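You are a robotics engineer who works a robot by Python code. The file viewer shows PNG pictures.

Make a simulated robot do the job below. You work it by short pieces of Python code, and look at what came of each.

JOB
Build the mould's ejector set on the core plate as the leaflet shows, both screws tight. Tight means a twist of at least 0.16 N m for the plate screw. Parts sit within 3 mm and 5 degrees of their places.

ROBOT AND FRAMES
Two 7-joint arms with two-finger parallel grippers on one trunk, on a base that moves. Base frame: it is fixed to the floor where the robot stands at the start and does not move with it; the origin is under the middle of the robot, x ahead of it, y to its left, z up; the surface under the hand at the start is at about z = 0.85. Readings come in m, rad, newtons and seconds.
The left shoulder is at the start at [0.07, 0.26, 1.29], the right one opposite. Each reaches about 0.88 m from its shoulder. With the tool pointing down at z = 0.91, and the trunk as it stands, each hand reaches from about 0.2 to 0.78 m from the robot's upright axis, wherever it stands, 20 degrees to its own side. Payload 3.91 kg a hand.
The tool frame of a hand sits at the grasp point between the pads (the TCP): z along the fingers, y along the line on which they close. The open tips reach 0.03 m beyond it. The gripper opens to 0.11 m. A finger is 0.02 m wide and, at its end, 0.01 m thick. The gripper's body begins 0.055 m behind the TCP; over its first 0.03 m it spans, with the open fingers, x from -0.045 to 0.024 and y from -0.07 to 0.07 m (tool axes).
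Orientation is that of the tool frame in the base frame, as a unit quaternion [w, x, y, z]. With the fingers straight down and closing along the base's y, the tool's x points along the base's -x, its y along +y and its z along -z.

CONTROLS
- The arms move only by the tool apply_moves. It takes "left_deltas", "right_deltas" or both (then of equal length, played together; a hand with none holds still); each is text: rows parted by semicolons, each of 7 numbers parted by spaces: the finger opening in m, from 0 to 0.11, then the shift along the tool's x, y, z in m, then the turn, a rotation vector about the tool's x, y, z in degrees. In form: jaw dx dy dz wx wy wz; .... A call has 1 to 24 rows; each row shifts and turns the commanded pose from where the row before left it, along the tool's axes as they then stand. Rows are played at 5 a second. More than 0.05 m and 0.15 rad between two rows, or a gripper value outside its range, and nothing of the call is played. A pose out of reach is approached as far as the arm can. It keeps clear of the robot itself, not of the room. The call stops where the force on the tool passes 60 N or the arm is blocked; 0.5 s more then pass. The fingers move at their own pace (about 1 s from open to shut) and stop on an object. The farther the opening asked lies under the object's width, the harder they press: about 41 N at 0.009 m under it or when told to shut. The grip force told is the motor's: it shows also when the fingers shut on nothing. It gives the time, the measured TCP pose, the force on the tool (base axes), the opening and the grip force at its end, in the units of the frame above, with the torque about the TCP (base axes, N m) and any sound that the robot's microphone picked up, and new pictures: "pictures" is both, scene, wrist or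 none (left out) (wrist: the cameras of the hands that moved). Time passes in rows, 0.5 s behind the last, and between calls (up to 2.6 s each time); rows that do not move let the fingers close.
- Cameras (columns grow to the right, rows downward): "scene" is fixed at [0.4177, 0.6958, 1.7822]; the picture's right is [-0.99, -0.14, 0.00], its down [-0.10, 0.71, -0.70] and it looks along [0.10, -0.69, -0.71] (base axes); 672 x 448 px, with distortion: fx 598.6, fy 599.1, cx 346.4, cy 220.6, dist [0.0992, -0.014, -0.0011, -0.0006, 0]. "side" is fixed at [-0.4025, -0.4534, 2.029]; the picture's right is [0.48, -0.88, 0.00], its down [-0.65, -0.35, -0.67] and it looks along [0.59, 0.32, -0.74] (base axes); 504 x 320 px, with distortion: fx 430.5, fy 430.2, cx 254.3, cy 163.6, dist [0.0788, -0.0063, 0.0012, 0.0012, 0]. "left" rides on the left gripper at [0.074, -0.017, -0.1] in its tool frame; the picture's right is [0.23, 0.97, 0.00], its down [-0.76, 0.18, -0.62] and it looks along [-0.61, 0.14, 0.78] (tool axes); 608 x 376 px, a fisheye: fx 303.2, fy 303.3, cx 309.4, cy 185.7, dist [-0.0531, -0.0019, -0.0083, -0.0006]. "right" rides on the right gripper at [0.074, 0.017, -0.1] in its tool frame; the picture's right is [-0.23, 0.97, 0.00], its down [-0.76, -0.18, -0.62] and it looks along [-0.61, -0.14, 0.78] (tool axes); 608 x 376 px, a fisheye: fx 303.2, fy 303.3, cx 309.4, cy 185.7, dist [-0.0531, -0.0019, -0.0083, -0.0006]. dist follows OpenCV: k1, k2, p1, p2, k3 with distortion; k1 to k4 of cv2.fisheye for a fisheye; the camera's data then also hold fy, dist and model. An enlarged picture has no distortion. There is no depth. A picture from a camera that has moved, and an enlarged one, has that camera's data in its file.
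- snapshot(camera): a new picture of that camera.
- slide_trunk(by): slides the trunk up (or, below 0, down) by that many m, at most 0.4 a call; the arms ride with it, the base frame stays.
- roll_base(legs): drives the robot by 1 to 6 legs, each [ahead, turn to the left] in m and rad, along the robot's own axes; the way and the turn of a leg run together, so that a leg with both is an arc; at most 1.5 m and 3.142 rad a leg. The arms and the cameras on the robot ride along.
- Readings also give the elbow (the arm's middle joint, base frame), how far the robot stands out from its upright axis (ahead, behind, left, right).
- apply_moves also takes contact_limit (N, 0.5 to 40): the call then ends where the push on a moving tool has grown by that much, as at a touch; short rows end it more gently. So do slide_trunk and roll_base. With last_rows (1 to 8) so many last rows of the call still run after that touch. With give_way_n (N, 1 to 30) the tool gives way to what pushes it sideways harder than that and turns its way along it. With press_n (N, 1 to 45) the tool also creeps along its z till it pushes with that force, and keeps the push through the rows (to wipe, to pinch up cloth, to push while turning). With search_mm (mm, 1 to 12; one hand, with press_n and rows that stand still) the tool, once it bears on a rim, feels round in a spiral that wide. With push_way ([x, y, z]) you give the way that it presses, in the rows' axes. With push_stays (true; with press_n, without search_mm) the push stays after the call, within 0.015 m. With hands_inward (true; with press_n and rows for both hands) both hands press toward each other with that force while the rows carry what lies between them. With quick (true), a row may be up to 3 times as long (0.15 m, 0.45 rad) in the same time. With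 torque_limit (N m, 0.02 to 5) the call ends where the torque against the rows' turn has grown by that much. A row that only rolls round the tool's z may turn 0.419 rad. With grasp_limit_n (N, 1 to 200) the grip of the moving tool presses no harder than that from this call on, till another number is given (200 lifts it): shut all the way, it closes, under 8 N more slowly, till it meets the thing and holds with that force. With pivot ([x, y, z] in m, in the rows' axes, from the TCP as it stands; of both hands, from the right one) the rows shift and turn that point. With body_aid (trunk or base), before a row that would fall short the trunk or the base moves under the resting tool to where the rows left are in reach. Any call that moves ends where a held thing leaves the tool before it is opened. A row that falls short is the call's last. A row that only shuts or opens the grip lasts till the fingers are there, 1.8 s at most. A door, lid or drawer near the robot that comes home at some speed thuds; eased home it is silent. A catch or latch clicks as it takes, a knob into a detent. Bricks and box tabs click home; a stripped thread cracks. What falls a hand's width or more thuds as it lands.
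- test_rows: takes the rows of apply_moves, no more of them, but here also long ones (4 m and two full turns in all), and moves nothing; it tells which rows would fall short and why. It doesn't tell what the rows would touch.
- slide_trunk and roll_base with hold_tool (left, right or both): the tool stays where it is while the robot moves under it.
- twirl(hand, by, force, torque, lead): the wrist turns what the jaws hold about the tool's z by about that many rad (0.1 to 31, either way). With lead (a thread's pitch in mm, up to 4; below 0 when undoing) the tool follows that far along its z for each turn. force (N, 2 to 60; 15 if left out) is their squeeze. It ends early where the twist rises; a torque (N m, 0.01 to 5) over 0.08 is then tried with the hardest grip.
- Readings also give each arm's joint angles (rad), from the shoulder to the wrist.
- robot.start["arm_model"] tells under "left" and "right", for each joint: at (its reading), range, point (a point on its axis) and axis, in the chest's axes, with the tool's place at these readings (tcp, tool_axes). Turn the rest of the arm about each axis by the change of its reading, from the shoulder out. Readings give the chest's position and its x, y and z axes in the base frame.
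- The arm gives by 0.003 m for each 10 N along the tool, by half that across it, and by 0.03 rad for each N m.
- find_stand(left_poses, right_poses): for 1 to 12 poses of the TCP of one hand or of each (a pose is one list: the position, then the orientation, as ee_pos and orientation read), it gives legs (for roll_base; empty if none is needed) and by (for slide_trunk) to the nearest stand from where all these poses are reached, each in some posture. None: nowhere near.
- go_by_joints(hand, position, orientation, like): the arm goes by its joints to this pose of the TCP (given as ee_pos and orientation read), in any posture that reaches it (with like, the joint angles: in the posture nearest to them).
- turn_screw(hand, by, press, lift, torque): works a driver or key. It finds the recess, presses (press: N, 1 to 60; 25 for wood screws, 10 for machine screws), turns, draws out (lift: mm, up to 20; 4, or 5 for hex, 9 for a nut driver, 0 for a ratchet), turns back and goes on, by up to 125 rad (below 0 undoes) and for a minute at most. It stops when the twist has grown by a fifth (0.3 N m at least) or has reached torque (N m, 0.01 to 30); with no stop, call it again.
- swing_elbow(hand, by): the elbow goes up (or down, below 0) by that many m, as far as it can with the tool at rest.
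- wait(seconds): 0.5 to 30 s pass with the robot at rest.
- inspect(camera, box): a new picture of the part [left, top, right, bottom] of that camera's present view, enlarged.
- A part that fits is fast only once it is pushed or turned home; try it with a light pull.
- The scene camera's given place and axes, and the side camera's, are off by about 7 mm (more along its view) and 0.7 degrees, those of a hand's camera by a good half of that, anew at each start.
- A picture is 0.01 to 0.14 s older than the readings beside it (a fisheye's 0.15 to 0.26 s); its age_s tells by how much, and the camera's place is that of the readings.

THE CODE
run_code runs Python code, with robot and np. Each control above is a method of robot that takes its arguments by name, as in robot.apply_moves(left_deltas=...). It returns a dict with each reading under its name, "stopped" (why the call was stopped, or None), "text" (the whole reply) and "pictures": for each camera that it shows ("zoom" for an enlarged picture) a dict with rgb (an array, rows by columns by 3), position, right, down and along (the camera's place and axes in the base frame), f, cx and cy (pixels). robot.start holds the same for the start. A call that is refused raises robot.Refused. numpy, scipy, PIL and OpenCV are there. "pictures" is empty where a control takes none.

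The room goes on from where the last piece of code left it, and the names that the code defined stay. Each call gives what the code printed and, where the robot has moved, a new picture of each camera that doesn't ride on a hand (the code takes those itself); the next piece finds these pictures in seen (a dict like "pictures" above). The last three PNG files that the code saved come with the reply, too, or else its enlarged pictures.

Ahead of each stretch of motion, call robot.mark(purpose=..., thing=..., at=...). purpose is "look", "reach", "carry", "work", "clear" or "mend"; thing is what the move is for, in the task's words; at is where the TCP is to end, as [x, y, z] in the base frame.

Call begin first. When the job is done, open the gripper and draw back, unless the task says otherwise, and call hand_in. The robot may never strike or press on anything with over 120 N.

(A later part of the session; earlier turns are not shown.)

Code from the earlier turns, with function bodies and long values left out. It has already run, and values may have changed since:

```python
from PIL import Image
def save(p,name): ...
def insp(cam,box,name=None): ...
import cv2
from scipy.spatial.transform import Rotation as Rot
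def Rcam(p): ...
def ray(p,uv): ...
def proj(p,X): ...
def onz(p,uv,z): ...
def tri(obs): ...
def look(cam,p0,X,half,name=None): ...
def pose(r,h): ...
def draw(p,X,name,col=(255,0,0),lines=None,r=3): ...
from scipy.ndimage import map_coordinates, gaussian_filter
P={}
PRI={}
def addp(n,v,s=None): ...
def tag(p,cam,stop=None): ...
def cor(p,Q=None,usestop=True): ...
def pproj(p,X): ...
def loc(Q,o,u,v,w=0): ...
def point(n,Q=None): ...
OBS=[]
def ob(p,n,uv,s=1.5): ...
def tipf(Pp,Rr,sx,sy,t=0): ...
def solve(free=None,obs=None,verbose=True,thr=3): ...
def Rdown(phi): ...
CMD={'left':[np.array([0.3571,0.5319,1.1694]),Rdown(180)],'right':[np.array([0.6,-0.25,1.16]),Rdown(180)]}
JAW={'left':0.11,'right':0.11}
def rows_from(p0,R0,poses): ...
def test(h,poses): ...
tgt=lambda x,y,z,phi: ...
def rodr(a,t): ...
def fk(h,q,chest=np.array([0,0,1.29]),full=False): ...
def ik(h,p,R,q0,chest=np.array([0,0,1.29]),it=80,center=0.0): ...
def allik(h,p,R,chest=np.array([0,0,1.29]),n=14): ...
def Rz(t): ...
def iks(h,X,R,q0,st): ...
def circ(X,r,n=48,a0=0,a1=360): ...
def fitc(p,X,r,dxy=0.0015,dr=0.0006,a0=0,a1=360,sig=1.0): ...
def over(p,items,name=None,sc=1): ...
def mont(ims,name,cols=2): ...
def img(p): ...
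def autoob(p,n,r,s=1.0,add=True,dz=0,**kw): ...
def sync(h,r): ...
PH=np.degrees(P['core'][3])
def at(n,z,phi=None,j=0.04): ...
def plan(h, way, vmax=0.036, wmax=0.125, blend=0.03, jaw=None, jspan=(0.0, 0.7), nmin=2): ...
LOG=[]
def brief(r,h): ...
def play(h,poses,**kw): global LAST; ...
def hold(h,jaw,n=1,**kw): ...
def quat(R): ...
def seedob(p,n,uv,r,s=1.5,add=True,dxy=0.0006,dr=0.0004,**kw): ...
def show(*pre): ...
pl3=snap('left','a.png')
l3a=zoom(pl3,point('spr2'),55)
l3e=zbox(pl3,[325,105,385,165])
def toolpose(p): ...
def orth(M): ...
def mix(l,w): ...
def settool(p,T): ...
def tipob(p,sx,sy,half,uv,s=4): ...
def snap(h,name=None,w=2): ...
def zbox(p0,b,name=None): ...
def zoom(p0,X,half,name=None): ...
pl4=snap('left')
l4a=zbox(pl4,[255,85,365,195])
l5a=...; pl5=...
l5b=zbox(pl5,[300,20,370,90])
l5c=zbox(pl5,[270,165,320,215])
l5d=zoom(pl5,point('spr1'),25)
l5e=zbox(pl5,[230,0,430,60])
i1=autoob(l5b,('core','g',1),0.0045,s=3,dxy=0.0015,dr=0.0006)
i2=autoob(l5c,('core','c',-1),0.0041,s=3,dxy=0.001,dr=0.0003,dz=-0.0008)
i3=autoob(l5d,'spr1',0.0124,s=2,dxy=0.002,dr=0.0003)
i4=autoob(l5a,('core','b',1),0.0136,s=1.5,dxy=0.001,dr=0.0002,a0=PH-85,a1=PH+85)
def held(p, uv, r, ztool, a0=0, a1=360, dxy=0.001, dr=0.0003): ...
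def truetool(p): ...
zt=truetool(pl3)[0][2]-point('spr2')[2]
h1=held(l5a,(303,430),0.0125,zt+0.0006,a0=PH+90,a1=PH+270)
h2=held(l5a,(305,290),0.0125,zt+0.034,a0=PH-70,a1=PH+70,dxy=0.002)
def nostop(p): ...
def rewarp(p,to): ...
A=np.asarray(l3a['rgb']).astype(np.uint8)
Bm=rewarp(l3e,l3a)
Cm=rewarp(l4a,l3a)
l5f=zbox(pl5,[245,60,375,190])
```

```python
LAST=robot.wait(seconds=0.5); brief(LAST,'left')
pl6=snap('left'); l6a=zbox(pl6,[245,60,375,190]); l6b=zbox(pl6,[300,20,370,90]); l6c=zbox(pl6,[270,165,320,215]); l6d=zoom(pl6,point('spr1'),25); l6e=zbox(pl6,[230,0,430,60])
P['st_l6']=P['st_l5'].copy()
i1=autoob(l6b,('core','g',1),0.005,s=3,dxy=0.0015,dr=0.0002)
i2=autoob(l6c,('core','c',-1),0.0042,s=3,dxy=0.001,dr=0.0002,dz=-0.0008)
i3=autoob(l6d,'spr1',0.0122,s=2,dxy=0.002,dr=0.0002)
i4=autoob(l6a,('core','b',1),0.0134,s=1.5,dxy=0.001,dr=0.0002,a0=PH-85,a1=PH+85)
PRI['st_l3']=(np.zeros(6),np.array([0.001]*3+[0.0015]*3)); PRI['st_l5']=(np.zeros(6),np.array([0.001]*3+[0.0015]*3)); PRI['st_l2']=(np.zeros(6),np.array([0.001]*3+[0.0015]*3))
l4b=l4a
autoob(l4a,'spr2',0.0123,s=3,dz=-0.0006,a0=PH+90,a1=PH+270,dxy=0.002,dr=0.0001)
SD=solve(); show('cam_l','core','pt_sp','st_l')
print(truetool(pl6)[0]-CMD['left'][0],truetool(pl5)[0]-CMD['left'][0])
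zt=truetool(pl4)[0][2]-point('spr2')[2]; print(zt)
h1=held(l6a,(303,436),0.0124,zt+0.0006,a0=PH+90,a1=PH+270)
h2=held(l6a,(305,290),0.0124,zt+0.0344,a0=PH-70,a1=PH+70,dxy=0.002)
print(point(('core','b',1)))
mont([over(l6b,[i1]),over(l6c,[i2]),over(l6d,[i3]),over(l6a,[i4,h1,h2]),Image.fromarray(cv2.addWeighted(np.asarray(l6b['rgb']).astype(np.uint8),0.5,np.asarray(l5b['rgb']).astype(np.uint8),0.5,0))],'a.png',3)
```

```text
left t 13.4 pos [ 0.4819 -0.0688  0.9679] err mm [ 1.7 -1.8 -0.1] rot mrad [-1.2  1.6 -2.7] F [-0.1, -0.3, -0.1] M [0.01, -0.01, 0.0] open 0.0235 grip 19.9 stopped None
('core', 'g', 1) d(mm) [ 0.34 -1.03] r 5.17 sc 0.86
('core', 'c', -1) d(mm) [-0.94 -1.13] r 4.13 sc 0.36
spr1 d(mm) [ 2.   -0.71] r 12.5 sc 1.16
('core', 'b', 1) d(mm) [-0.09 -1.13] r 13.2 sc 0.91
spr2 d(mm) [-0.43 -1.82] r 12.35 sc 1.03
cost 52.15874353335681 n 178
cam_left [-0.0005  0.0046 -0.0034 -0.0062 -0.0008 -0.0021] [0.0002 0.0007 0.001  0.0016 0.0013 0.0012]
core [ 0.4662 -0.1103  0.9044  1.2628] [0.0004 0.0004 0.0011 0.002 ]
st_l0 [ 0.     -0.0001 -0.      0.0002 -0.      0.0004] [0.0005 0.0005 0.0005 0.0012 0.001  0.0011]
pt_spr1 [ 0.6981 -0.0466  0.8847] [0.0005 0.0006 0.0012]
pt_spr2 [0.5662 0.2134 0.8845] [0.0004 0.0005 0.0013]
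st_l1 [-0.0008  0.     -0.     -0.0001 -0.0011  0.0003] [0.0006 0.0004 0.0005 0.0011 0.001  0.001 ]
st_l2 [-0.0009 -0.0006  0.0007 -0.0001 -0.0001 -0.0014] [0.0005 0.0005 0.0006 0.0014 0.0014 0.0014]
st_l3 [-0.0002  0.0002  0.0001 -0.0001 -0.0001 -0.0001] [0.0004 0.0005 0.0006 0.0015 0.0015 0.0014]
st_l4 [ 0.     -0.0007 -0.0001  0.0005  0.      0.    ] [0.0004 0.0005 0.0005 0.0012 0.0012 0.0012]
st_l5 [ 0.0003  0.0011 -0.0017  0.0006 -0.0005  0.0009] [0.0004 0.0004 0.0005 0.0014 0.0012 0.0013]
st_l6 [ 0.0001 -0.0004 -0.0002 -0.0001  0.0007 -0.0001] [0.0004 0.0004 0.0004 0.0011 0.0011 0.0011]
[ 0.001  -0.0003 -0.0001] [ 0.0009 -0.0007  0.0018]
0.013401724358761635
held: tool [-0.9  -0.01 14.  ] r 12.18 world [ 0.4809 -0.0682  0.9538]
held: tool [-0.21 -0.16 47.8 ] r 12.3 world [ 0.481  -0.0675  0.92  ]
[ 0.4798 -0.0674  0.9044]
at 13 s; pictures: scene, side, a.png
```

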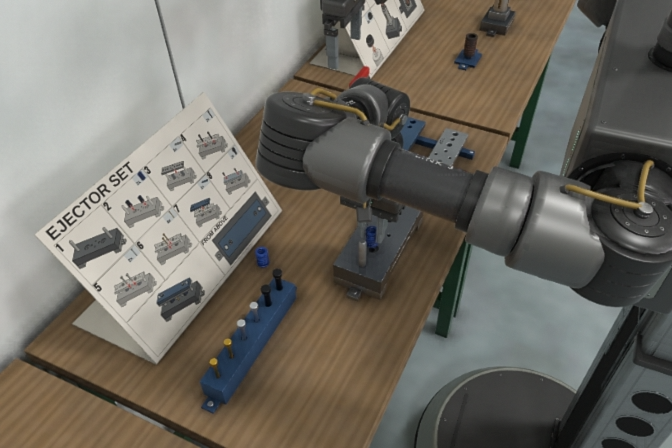

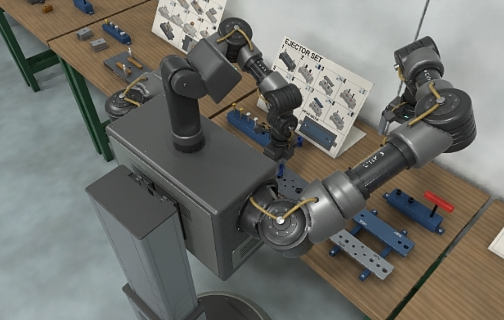

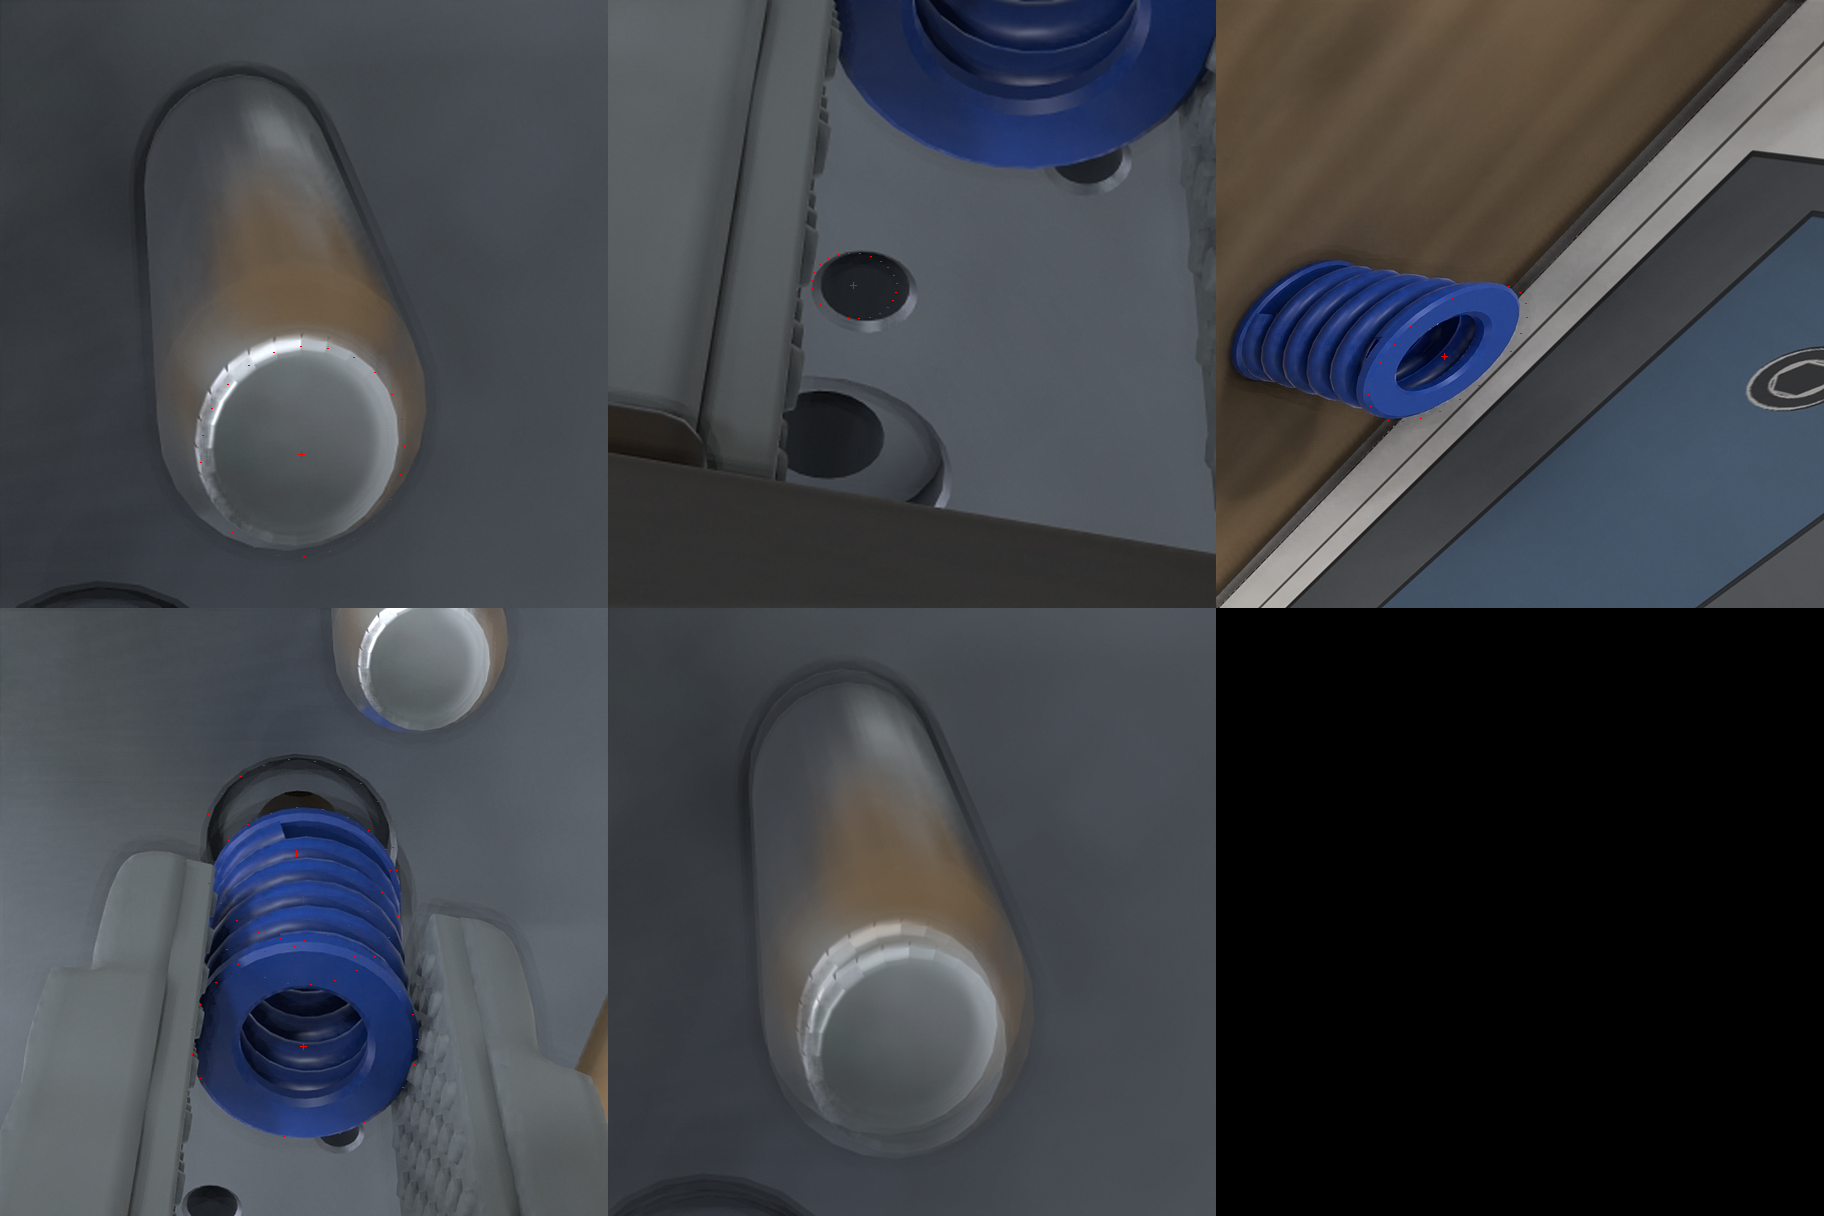

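```python
OBS[:]=[o for o in OBS if o[0].get('stop')!='l6']
def fitm(p,X,tpl,dxy=0.002,sig=1.0,pw=0.3):
    # tpl: list of (dz,r,a0,a1); search over x,y only
    q=cor(p); im=gaussian_filter(np.sqrt(np.asarray(p['rgb'],float)),(sig,sig,0)); gy,gx=np.gradient(im,axis=(0,1))
    X=np.array(X,float); W=[];N=[]
    for dz,r,a0,a1 in tpl:
        t=np.radians(np.linspace(a0,a1,max(8,int((a1-a0)/7)),endpoint=False)); U=np.c_[np.cos(t),np.sin(t),0*t]; T_=np.c_[-np.sin(t),np.cos(t),0*t]
        w=X+[0,0,dz]+r*U; tt=pproj(q,w+1e-4*T_)-pproj(q,w); tt/=np.linalg.norm(tt,axis=1)[:,None]; W.append(w); N.append(np.c_[tt[:,1],-tt[:,0]])
    W=np.vstack(W);N=np.vstack(N)
    mmpx=0.001/np.linalg.norm(pproj(q,X+[0.001,0,0])-pproj(q,X)); n0=int(np.clip(2*dxy/(1.5*mmpx),15,61))
    def sc(C):
        uv=pproj(q,(np.c_[C,0*C[:,0]][:,None,:]+W[None]).reshape(-1,3)); NN_=np.tile(N,(len(C),1)); s=0
        for c in range(3): s=s+(map_coordinates(gx[:,:,c],[uv[:,1],uv[:,0]],order=1)*NN_[:,0]+map_coordinates(gy[:,:,c],[uv[:,1],uv[:,0]],order=1)*NN_[:,1])**2
        return (s**pw).reshape(len(C),-1).mean(1)
    best=np.zeros(2); a=dxy
    for n in (n0,9,7):
        g=np.linspace(-a,a,n); C=best+np.array([[x,y] for x in g for y in g]); s=sc(C); best=C[s.argmax()]; a=a*2/(n-1)*1.2
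    return X+np.r_[best,0],s.max()
def tob(p,n,tpl,s=1.5,add=True,seed=None,**kw):
    X=point(n); X0=X if seed is None else onz(cor(p),seed,X[2])[0]
    C,sc=fitm(p,X0,tpl,**kw); print(n,'d(mm)',((C-X)*1000)[:2].round(2),'sc',round(sc,2))
    if add: ob(p,n,pproj(cor(p),C)[0],s)
    return [(C+[0,0,t[0]],t[1]) for t in tpl]
P['st_l6']*=0
# measure the rim sizes once
print(fitc(l6c,onz(cor(l6c),(257,286),point(('core','c',-1))[2]-0.0008)[0],0.0042,0.0003,0.0003)[1],fitc(l6c,onz(cor(l6c),(257,291),point(('core','c',-1))[2])[0],0.005,0.0003,0.0003)[1])
HOLE=lambda r,c=0.0008:[(0,r+c,0,360),(-c,r,0,360)]
i1=tob(l6b,('core','g',1),[(0,0.0043,0,360),(-0.0006,0.005,0,360)],s=3,dxy=0.003)
i2=tob(l6c,('core','c',-1),HOLE(0.0042),s=3,dxy=0.003)
i3=tob(l6d,'spr1',[(0,0.0116,0,360),(0,0.0073,0,360)],s=2,dxy=0.004)
i4=tob(l6a,('core','b',1),[(0,0.0133,PH-85,PH+85),(-0.0008,0.0125,PH-85,PH+85)],dxy=0.003)
SD=solve(); show('cam_l','core','pt_sp','st_l6')
print(truetool(pl6)[0]-CMD['left'][0])
zt=truetool(pl4)[0][2]-point('spr2')[2]; print(zt)
h1=held(l6a,(303,436),0.0123,zt+0.0006,a0=PH+90,a1=PH+270)
h2=held(l6a,(305,290),0.0123,zt+0.0344,a0=PH-70,a1=PH+70,dxy=0.002)
print(point(('core','b',1)))
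mont([over(l6b,i1),over(l6c,i2),over(l6d,i3),over(l6a,i4+[h1,h2])],'a.png',2)
```

```text
0.004275 0.005050000000000001
('core', 'g', 1) d(mm) [-0.2  -0.58] sc 0.56
('core', 'c', -1) d(mm) [ 0.23 -1.22] sc 1.06
spr1 d(mm) [ 0.41 -0.41] sc 0.81
('core', 'b', 1) d(mm) [ 0.16 -0.55] sc 0.88
cost 49.85075436652157 n 178
cam_left [-0.0004  0.0046 -0.0032 -0.0057 -0.0014 -0.0023] [0.0002 0.0007 0.001  0.0016 0.0012 0.0012]
core [ 0.4663 -0.1104  0.9045  1.265 ] [0.0004 0.0004 0.0011 0.0019]
pt_spr1 [ 0.6981 -0.0467  0.8846] [0.0005 0.0006 0.0012]
pt_spr2 [0.5661 0.2133 0.8845] [0.0004 0.0005 0.0013]
st_l6 [ 0.     -0.0005 -0.0002  0.0003 -0.0005  0.0002] [0.0003 0.0004 0.0004 0.0011 0.001  0.0011]
[ 0.0007 -0.0002 -0.0002]
0.013394193042022162
held: tool [-0.88  0.   13.99] r 12.18 world [ 0.4807 -0.0681  0.9538]
held: tool [-0.21 -0.16 47.79] r 12.27 world [ 0.4807 -0.0674  0.92  ]
[ 0.4798 -0.0675  0.9045]
at 13 s; pictures: a.png
```

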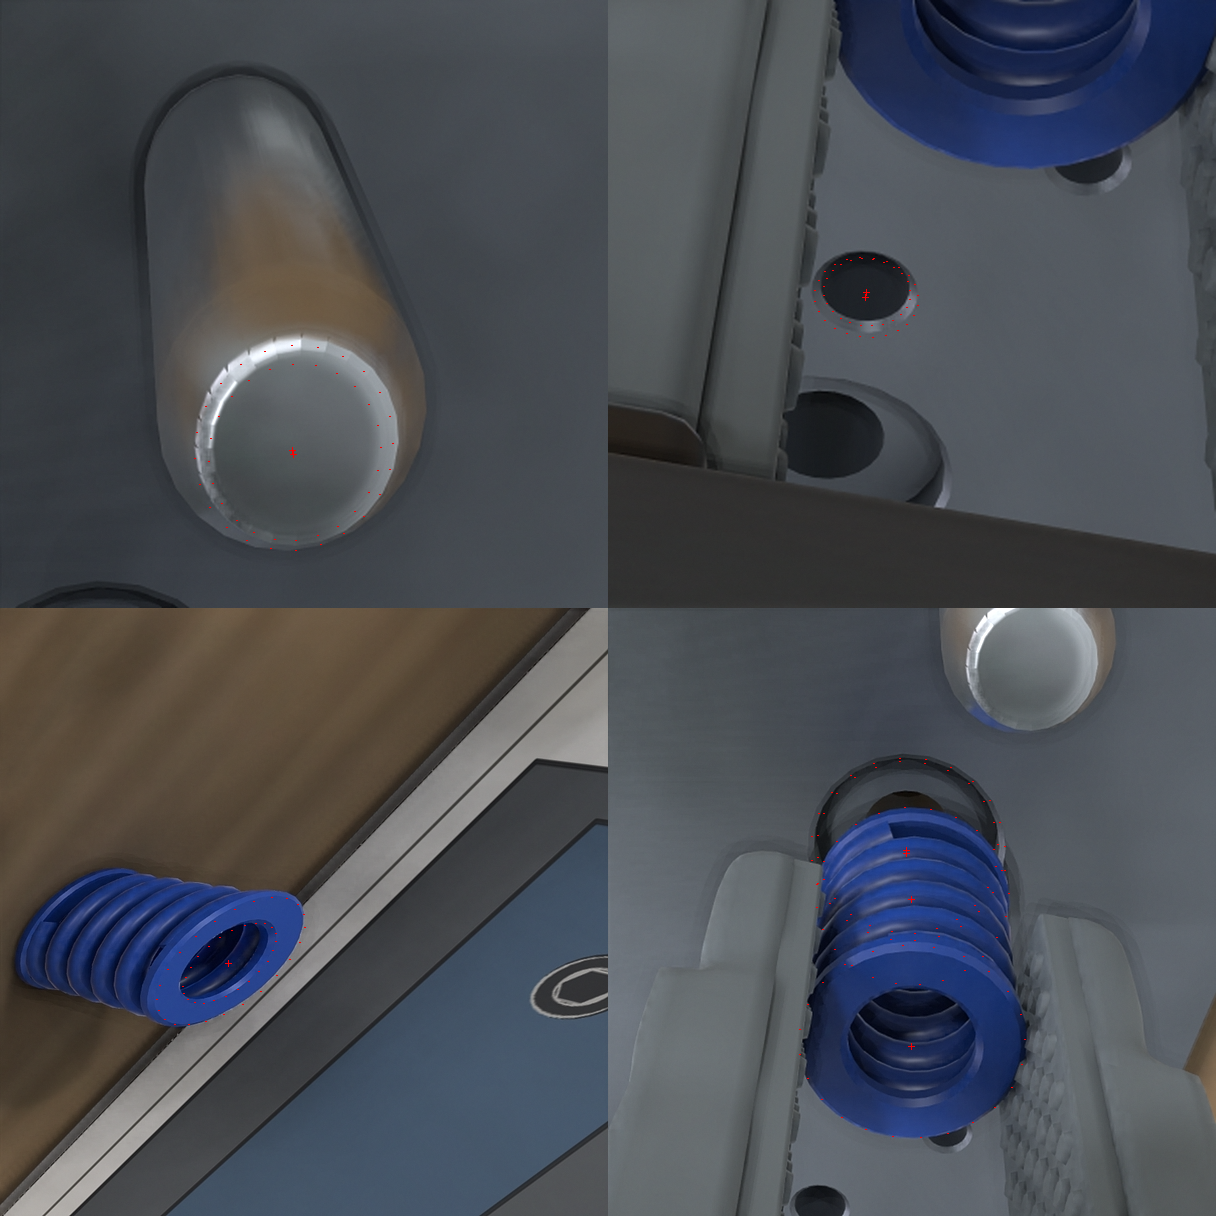

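```python
def down(h,dxy,z1,z0=None,step=0.005,jaw=None,R=None,**kw):
    # lateral correction in the first rows, then straight down to z1 (commanded frame)
    p,R0=CMD[h]; R=R0 if R is None else R; j=JAW[h] if jaw is None else jaw; xy=p[:2]+dxy
    z0=p[2]-0.004 if z0 is None else z0
    n=max(1,int(np.ceil((z0-z1)/step)))
    return play(h,[(np.r_[xy,z],R,j) for z in np.linspace(z0,z1,n+1)],**kw)
r=down('left',np.array([-0.0009,0.0001]),0.9435,step=0.004,contact_limit=4)
pl7=snap('left',w=0); zbox(pl7,[245,60,375,190],'a.png')
s=insp('scene',[340,205,410,275],'b.png')
```

```text
left t 15.2 pos [ 0.4805 -0.0672  0.9542] err mm [ 1.2 -0.3 10.7] rot mrad [ 1.2 -1.6 -1.6] F [2.4, 0.4, 1.3] M [-0.02, -0.02, -0.01] open 0.0235 grip 20.0 stopped stopped in row 6 (left hand): the force on the tool changed by as much as was asked; the commanded pose now lies on the row's line, as far along as the tool got
    ["left joints allow a turn about the tool's z of: [4.887, -1.222]", "stopped in row 6 (left hand): the force on the tool changed by as much as was asked; the commanded pose now lies on the row's line, as far along as the tool got"]
at 15 s; pictures: scene, side, a.png, b.png
```

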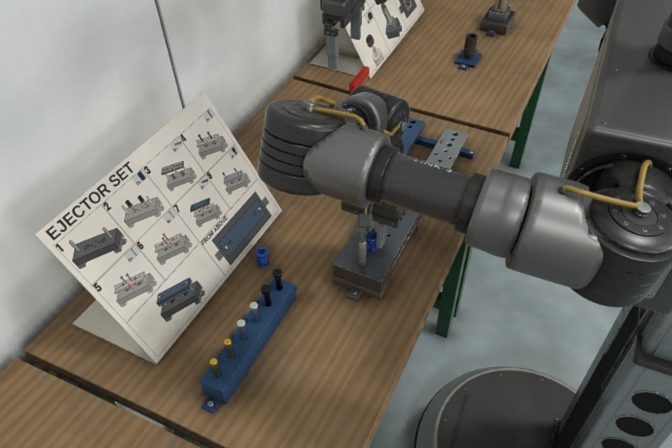

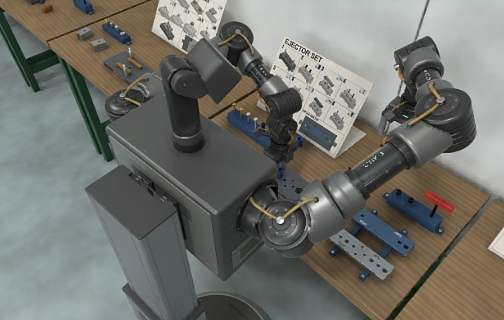

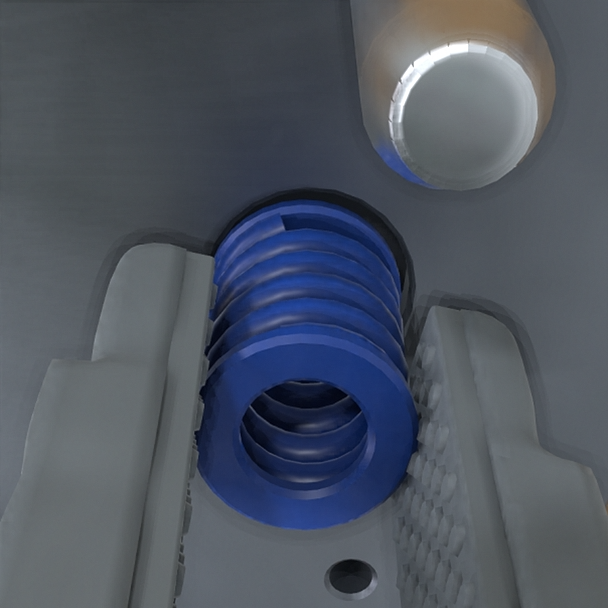

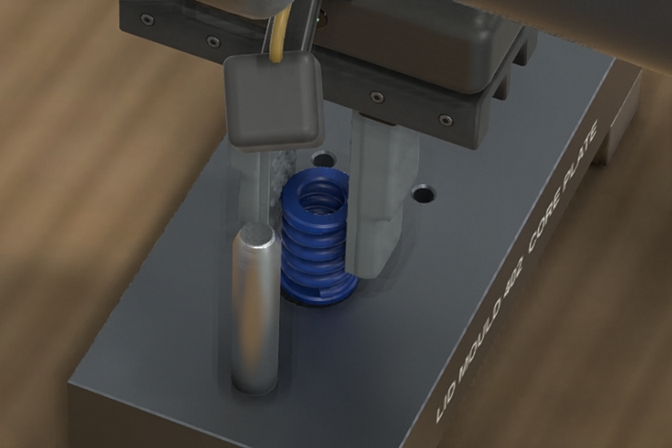

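```python
CMD['left']=[np.r_[LOG[-1][1][:2],0.954],LOG[-1][2].copy()]
def play(h,poses,**kw):
    global LAST
    while poses:
        ch,poses=poses[:24],poses[24:]; p0=CMD[h][0].copy(); R0=CMD[h][1].copy()
        r=robot.apply_moves(**{h+'_deltas':rows_from(*CMD[h],ch)},**kw); LAST=r
        CMD[h]=[ch[-1][0].copy(),ch[-1][1].copy()]; JAW[h]=ch[-1][2]
        if r['stopped']:
            pm,Rm=pose(r,h); L=[(p0,R0)]+[(c[0],c[1]) for c in ch]; best=None
            for (a,Ra),(b,Rb) in zip(L[:-1],L[1:]):
                d=b-a; t=np.clip((pm-a)@d/max(d@d,1e-12),0,1); x=a+t*d; e=np.linalg.norm(x-pm)
                if best is None or e<=best[0]+1e-4: best=(e,x,orth((1-t)*Ra+t*Rb))
            CMD[h]=[best[1],best[2]]
        brief(r,h); LOG.append((h,CMD[h][0].copy(),CMD[h][1].copy(),r))
        if r['stopped']: break
    return r
def brief(r,h):
    p,R=pose(r,h); e=p-CMD[h][0]; w=Rot.from_matrix(R@CMD[h][1].T).as_rotvec()
    print(h,'t',r['time'],'pos',p,'err mm',(e*1000).round(1),'rot mrad',(w*1000).round(1),'F',r[h+'_force'],'M',r[h+'_moment'],'open',r[h+'_opening'],'grip',r[h+'_finger_force'])
    extra=[l for l in r['text'].split('\n') if not l.startswith(('time','left_','right_','trunk travel','robot x','stands out','chest ','left joints allow','right joints allow'))]
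    if extra: print('   ',extra)
pl7=snap('left'); l7a=zbox(pl7,[265,80,355,170]); l7b=zbox(pl7,[310,50,380,120]); l7c=zbox(pl7,[300,160,350,210])
i1=tob(l7b,('core','g',1),[(0,0.0043,0,360),(-0.0006,0.005,0,360)],s=3,dxy=0.003)
i2=tob(l7c,('core','d',-1),HOLE(0.0032),s=2,dxy=0.003)
i4=tob(l7a,('core','b',1),[(0,0.0133,PH-95,PH+55)],dxy=0.003)
mont([over(l7b,i1),over(l7c,i2),over(l7a,i4),img(l7a)],'a.png',2)
SD=solve(['st_'+pl7['stop']],[o for o in OBS if o[0].get('stop')==pl7['stop']]); print(truetool(pl7)[0],CMD['left'][0])
Tt=truetool(pl7); print('foot',Tt[0]+Tt[1]@np.array([-0.00021,-0.00016,0.0478]),point(('core','b',1)))
```

```text
('core', 'g', 1) d(mm) [ 0.46 -0.66] sc 0.53
('core', 'd', -1) d(mm) [ 0.29 -0.69] sc 1.02
('core', 'b', 1) d(mm) [-0.94 -1.77] sc 0.88
  resid left l8 ('core', 'b', 1) [299.6399 278.5164] [ 11.1769 -10.4718]
cost 26.606660309641203 n 3
[ 0.4793 -0.0669  0.9534] [ 0.4793 -0.0669  0.954 ]
foot [ 0.4792 -0.067   0.9056] [ 0.4798 -0.0675  0.9045]
at 15 s; pictures: a.png
```

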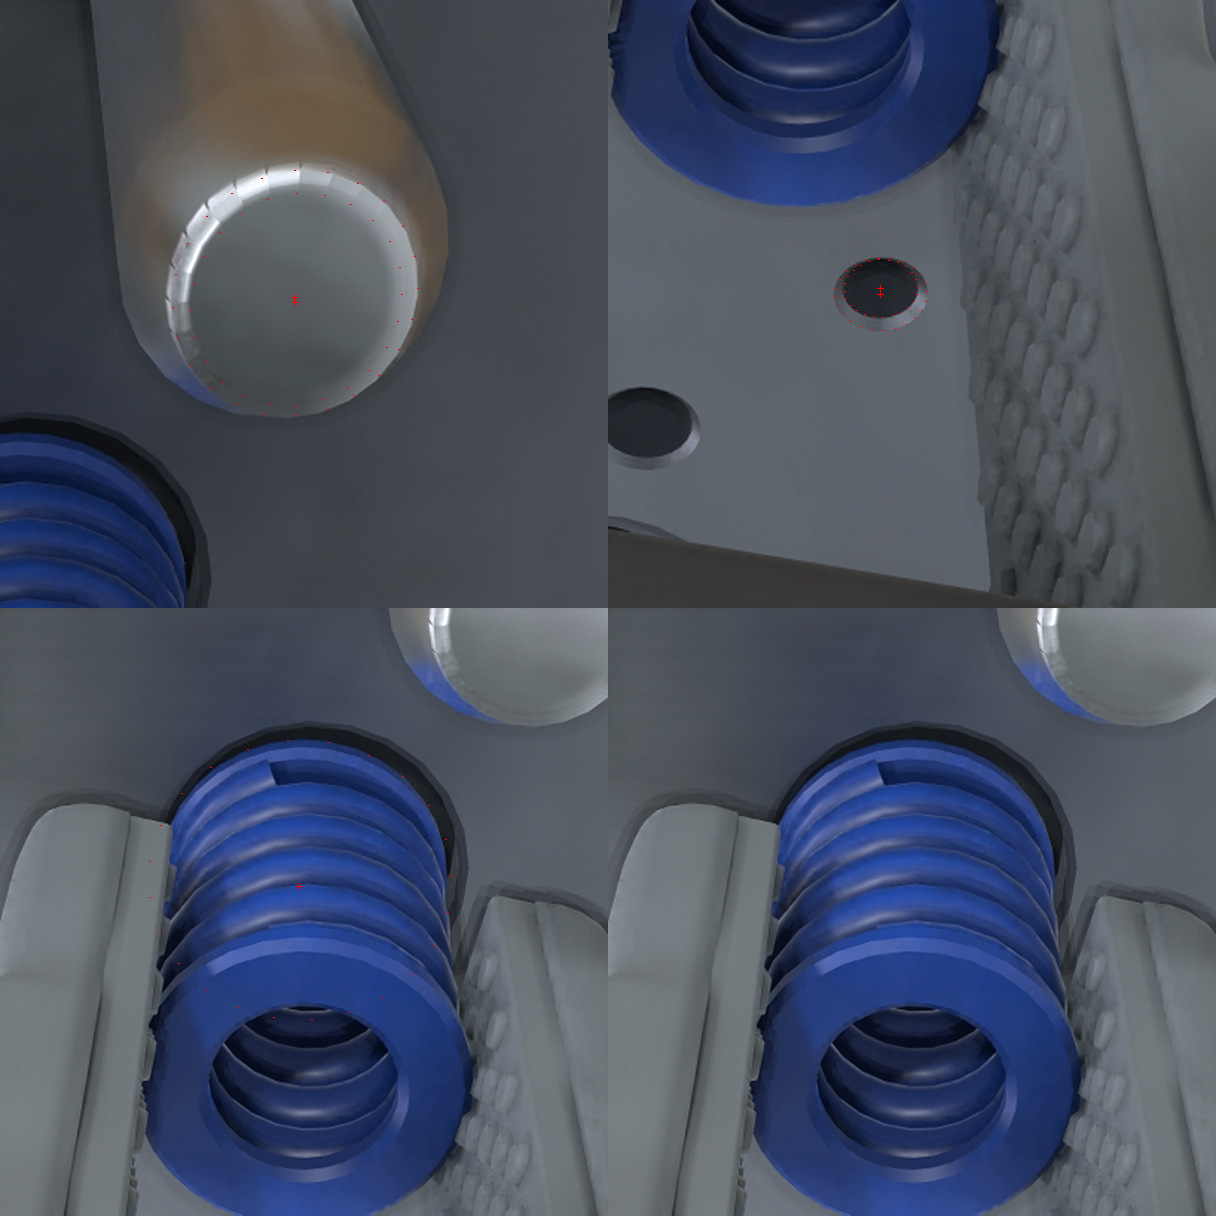

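```python
OBS[:]=[o for o in OBS if o[0] is not l7a]
r=down('left',np.array([0.0006,-0.0004]),0.943,z0=0.9535,step=0.0025,contact_limit=6)
pl8=snap('left'); zbox(pl8,[245,60,375,190],'a.png')
s=insp('scene',[340,205,410,275],'b.png')
```

```text
left t 16.9 pos [ 0.4815 -0.0682  0.9483] err mm [ 1.6 -0.9  0. ] rot mrad [ 1.6  1.2 -2.7] F [0.3, 0.6, 1.1] M [0.01, -0.06, 0.01] open 0.0235 grip 19.9
    ["stopped in row 6 (left hand): the force on the tool changed by as much as was asked; the commanded pose now lies on the row's line, as far along as the tool got"]
at 17 s; pictures: scene, side, a.png, b.png
```

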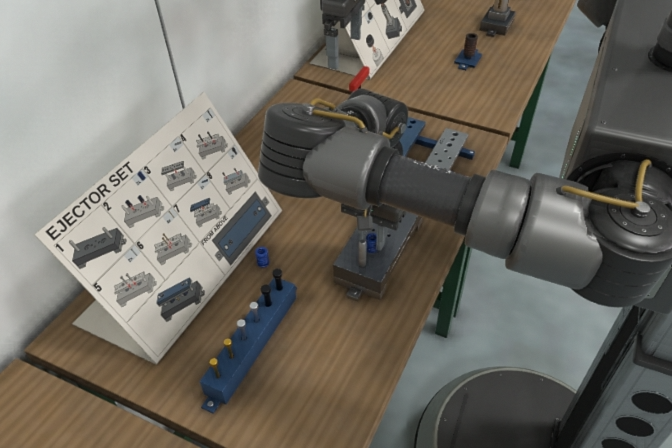

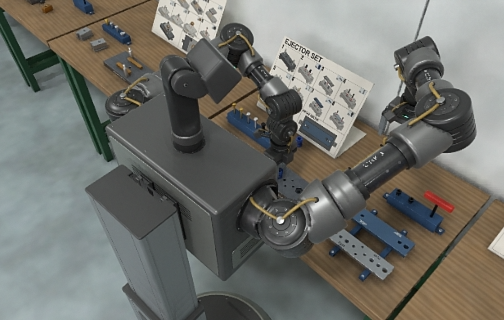

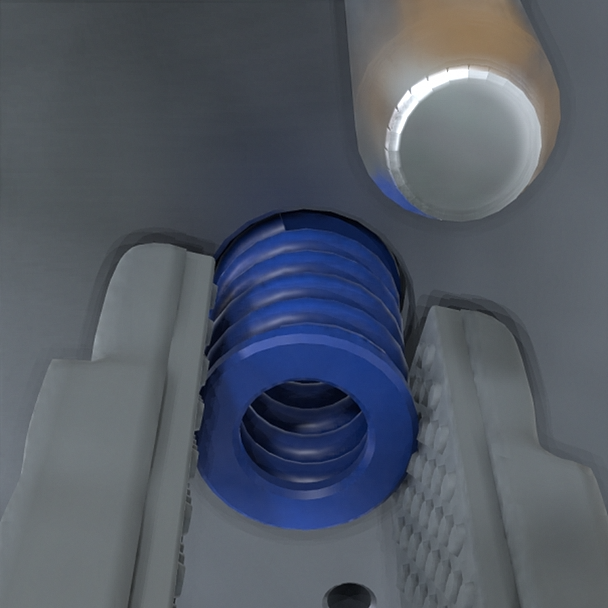

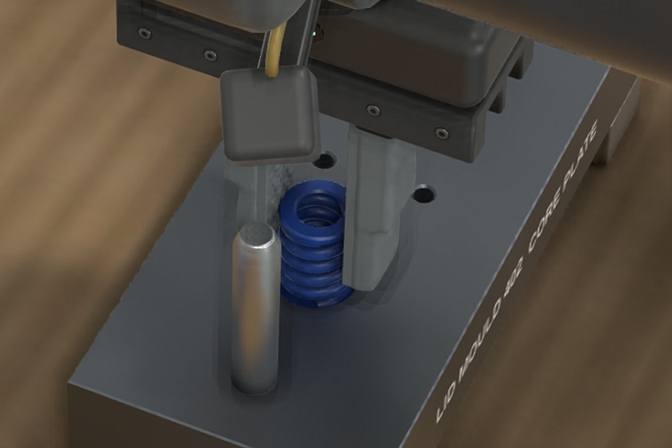

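```python
E=onz(cor(l6d),[(130,437),(400,185)],0.849); d=(E[1]-E[0])[:2]; d/=np.linalg.norm(d); print('leaflet foot dist',np.cross(np.r_[d,0],np.r_[(point('spr1')-E[0])[:2],0])[2])
def still(pl,n=1): return pl+[pl[-1]]*n
s1=point('spr1'); c0=CMD['left'][0].copy()
robot.mark(purpose='clear',thing='spring',at=[float(c0[0]),float(c0[1]),1.0])
r=hold('left',0.036,1)
robot.mark(purpose='reach',thing='spring',at=[float(s1[0]),float(s1[1]),0.898])
r=play('left',still(plan('left',[(np.r_[c0[:2],1.015],None,0.035),(np.r_[s1[:2],0.99],None,0.05),(np.r_[s1[:2],0.925],Rdown(PH))]),1))
pl9=snap('left','b.png'); l9a=zoom(pl9,point('spr1'),50)
over(l9a,tob(l9a,'spr1',[(0,0.0116,0,360),(0,0.0073,0,360)],s=2.5,dxy=0.003),'a.png')
```

```text
leaflet foot dist 0.03880372260819593
left t 17.4 pos [ 0.4799 -0.0683  0.9481] err mm [-0.  -1.  -0.2] rot mrad [ 1.6  1.2 -2.7] F [-0.6, -0.2, -0.2] M [-0.01, 0.0, 0.03] open 0.0355 grip 0.0
left t 20.0 pos [ 0.6964 -0.046   0.9265] err mm [-1.7  0.7  1.5] rot mrad [ 0.4  2.8 -2.7] F [0.5, 0.4, -0.8] M [-0.03, 0.03, 0.0] open 0.0355 grip 0.0
spr1 d(mm) [0.98 0.09] sc 0.7
at 20 s; pictures: scene, side, b.png, a.png
```

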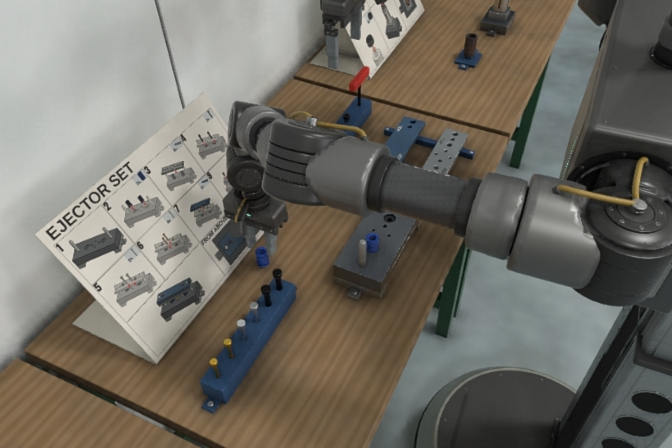

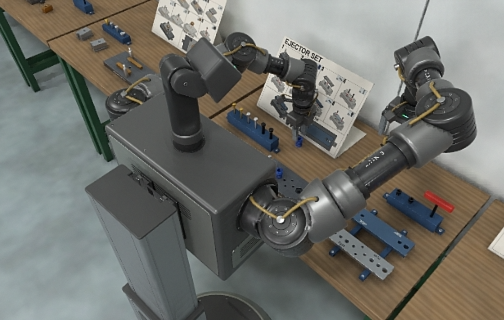

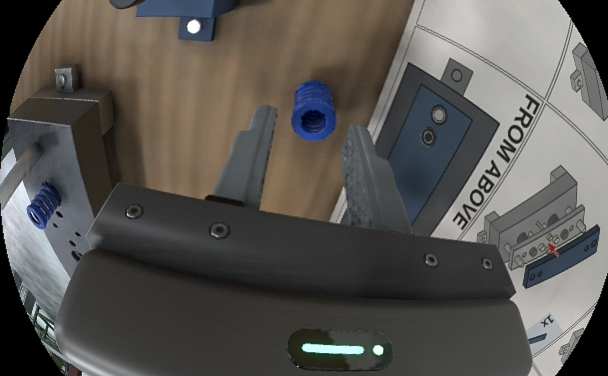

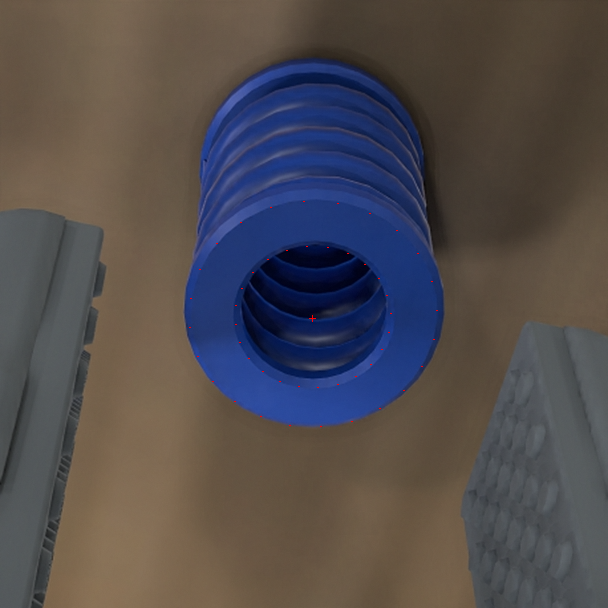

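```python
s1=point('spr1')+[0.0005,0,0]
r=play('left',plan('left',[(np.r_[s1[:2],0.898],Rdown(PH))],vmax=0.02))
r=hold('left',0.0,1,grasp_limit_n=20)
cb=point(('core','b',-1))
robot.mark(purpose='carry',thing='spring',at=[float(cb[0]),float(cb[1]),0.948])
if 0.02<r['left_opening']<0.028:
    pl10=snap('left'); l10a=zbox(pl10,[245,60,375,190])
    r=play('left',still(plan('left',[(np.r_[s1[:2],0.975],None,0.05),(np.r_[cb[:2],0.995],None,0.03),(np.r_[cb[:2],0.966],Rdown(PH))]),2))
    pl11=snap('left','b.png'); l11a=zbox(pl11,[245,60,375,190]); l11b=zbox(pl11,[280,0,380,70]); l11c=zbox(pl11,[270,150,350,230])
    mont([img(l10a),over(l11a,[(point(('core','b',-1)),0.0133)]),over(l11b,[(point(('core',f,s)),0.004) for f in 'cd' for s in(1,-1)]),over(l11c,[(point(('core','g',-1)),0.005)])],'a.png')
```

```text
left t 21.3 pos [ 0.6985 -0.0472  0.8985] err mm [-0.1 -0.5  0.5] rot mrad [ 0.4  2.8 -2.7] F [0.8, 0.0, 0.6] M [0.01, -0.04, 0.0] open 0.0355 grip 0.1
left t 22.4 pos [ 0.699  -0.0472  0.8983] err mm [ 0.4 -0.5  0.3] rot mrad [ 0.4  2.8 -2.7] F [-0.1, -0.5, -0.4] M [-0.02, -0.01, 0.01] open 0.0238 grip 20.3
left t 25.4 pos [ 0.4529 -0.1535  0.9676] err mm [ 0.2 -0.1  1.6] rot mrad [1.6 1.2 2.9] F [0.4, -0.2, -0.3] M [-0.03, 0.01, 0.0] open 0.0238 grip 19.7
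at 25 s; pictures: scene, side, b.png, a.png
```

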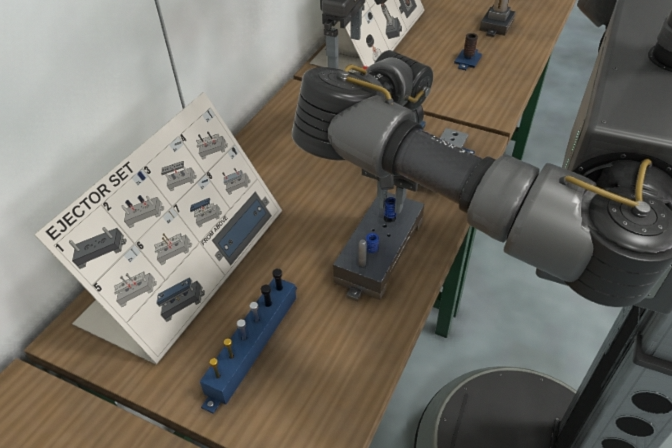

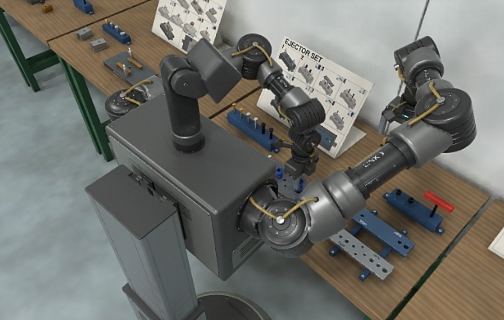

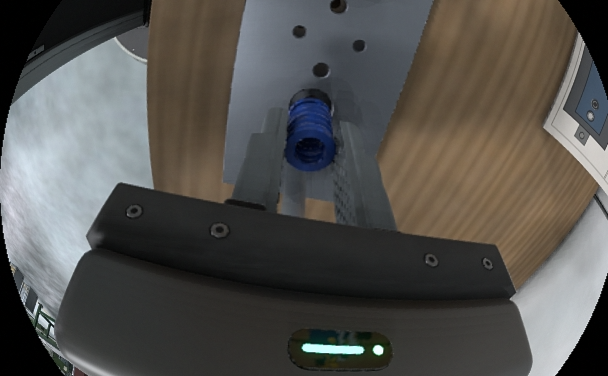

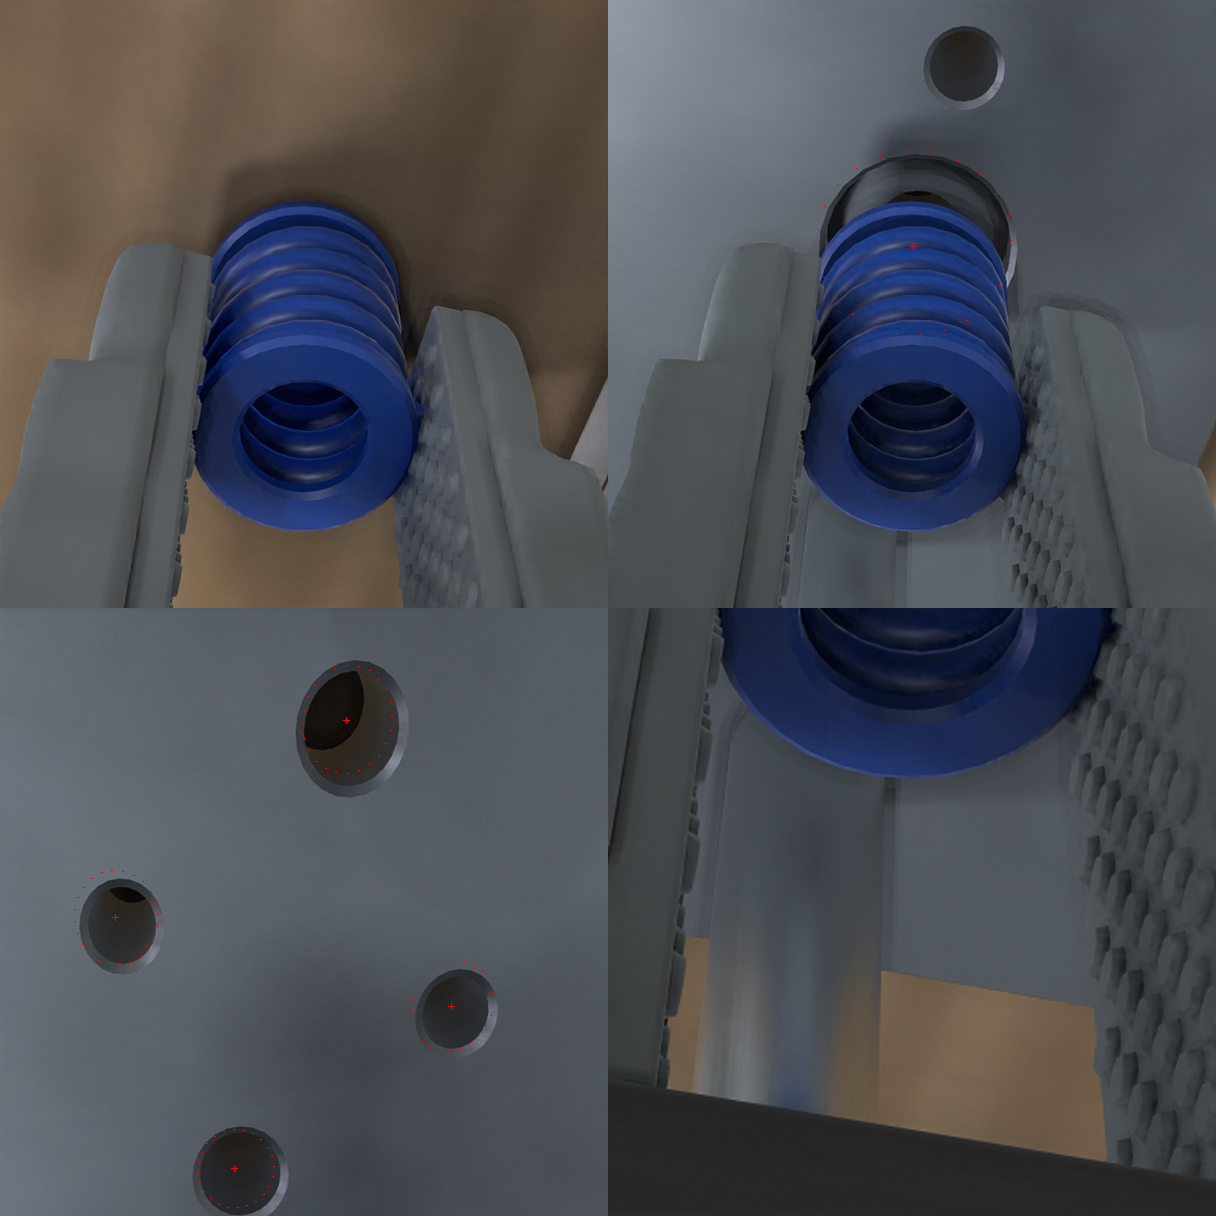

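```python
it=[]
for f,s,r_ in (('c',1,0.0042),('d',1,0.0032),('d',-1,0.0032),('c',-1,0.0042)): it+=tob(l11b,('core',f,s),HOLE(r_),s=1.5,dxy=0.002)
it2=tob(l11a,('core','b',-1),[(0,0.0134,PH-85,PH+75),(-0.0008,0.0126,PH-85,PH+75)],dxy=0.0015)+tob(l11a,('core','c',-1),HOLE(0.0042),s=1)
tob(l10a,'spr1',[(0,0.0116,0,360),(0,0.0073,0,360)],s=2,dxy=0.003)
mont([over(l11b,it),over(l11a,it2)],'a.png')
SD=solve(); show('cam_l','core','pt_sp','st_l1')
print(truetool(pl11)[0]-CMD['left'][0])
zt=truetool(pl10)[0][2]-point('spr1')[2]; print(zt)
h1=held(l11a,(303,436),0.0123,zt+0.0006,a0=PH+90,a1=PH+270)
h2=held(l11a,(305,290),0.0123,zt+0.0354,a0=PH-70,a1=PH+70,dxy=0.002)
print(point(('core','b',-1)),CMD['left'][0])
```

```text
('core', 'c', 1) d(mm) [ 0.45 -0.76] sc 0.94
('core', 'd', 1) d(mm) [ 0.48 -0.79] sc 0.94
('core', 'd', -1) d(mm) [ 0.54 -0.77] sc 0.79
('core', 'c', -1) d(mm) [ 0.52 -0.81] sc 0.88
('core', 'b', -1) d(mm) [ 0.58 -0.64] sc 1.03
('core', 'c', -1) d(mm) [ 0.52 -0.78] sc 1.01
spr1 d(mm) [ 0.55 -1.07] sc 0.72
cost 53.03982080014447 n 188
cam_left [-0.0004  0.0046 -0.0032 -0.0058 -0.0012 -0.0025] [0.0002 0.0007 0.001  0.0015 0.0011 0.0011]
core [ 0.4665 -0.1108  0.9044  1.2653] [0.0003 0.0004 0.0011 0.0016]
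pt_spr1 [ 0.6986 -0.047   0.8846] [0.0003 0.0005 0.0012]
pt_spr2 [0.5663 0.2131 0.8843] [0.0003 0.0005 0.0013]
st_l1 [-0.001   0.0001  0.     -0.0002 -0.0007 -0.0001] [0.0006 0.0004 0.0005 0.0011 0.001  0.0009]
st_l10 [-0.0003  0.0003  0.0001 -0.0003 -0.0003 -0.0001] [0.0004 0.0004 0.0005 0.0012 0.0012 0.0012]
st_l11 [-0.0001 -0.0005 -0.      0.0004 -0.0001 -0.    ] [0.0003 0.0004 0.0005 0.0012 0.0012 0.0012]
st_l12 [-0.0002 -0.0003 -0.0002  0.0003 -0.0003  0.0001] [0.0003 0.0003 0.0004 0.0011 0.0011 0.0011]
[-0.0002  0.0007  0.0005]
0.012870295511832497
held: tool [-0.66  0.02 13.47] r 11.92 world [ 0.4524 -0.1532  0.953 ]
held: tool [-0.69 -0.24 48.27] r 12.32 world [ 0.4521 -0.1532  0.9182]
[ 0.453  -0.1537  0.9044] [ 0.4527 -0.1534  0.966 ]
at 25 s; pictures: a.png
```

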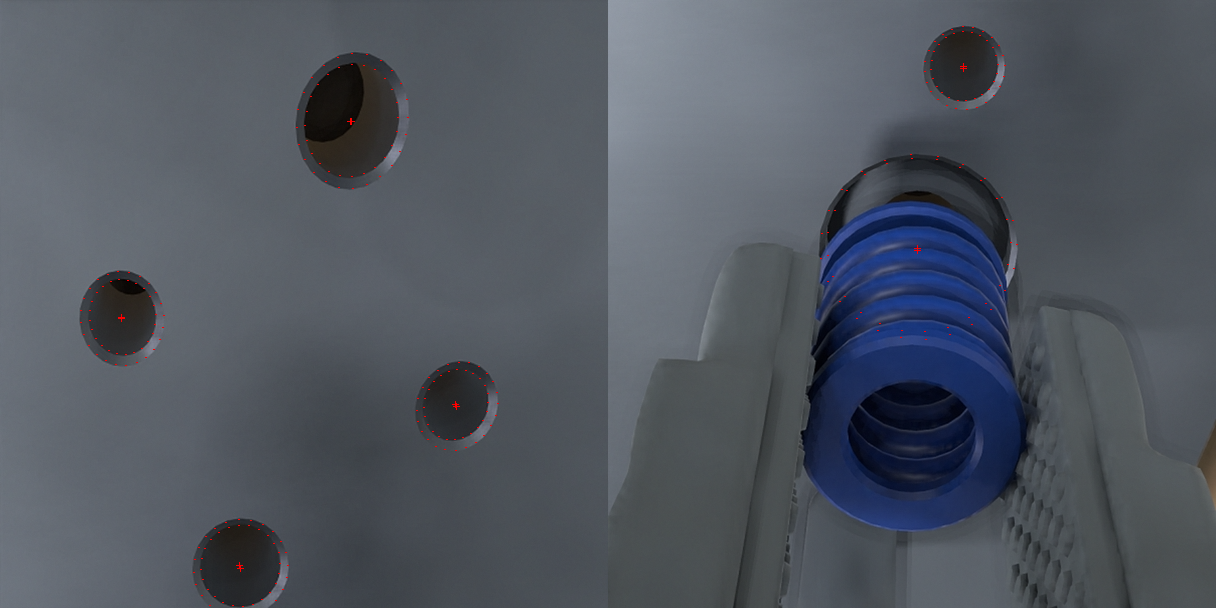

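```python
r=down('left',np.array([0.0008,-0.0002]),0.9435,step=0.004,contact_limit=6)
pl12=snap('left'); zbox(pl12,[245,60,375,190],'a.png')
s=insp('scene',[350,185,420,255],'b.png')
```

```text
left t 27.3 pos [ 0.4537 -0.1533  0.9475] err mm [0.2 0.3 0. ] rot mrad [ 1.6  1.2 -1.6] F [0.5, 1.0, 0.3] M [0.01, -0.02, 0.02] open 0.0238 grip 20.0
    ["stopped in row 6 (left hand): the force on the tool changed by as much as was asked; the commanded pose now lies on the row's line, as far along as the tool got"]
at 27 s; pictures: scene, side, a.png, b.png
```

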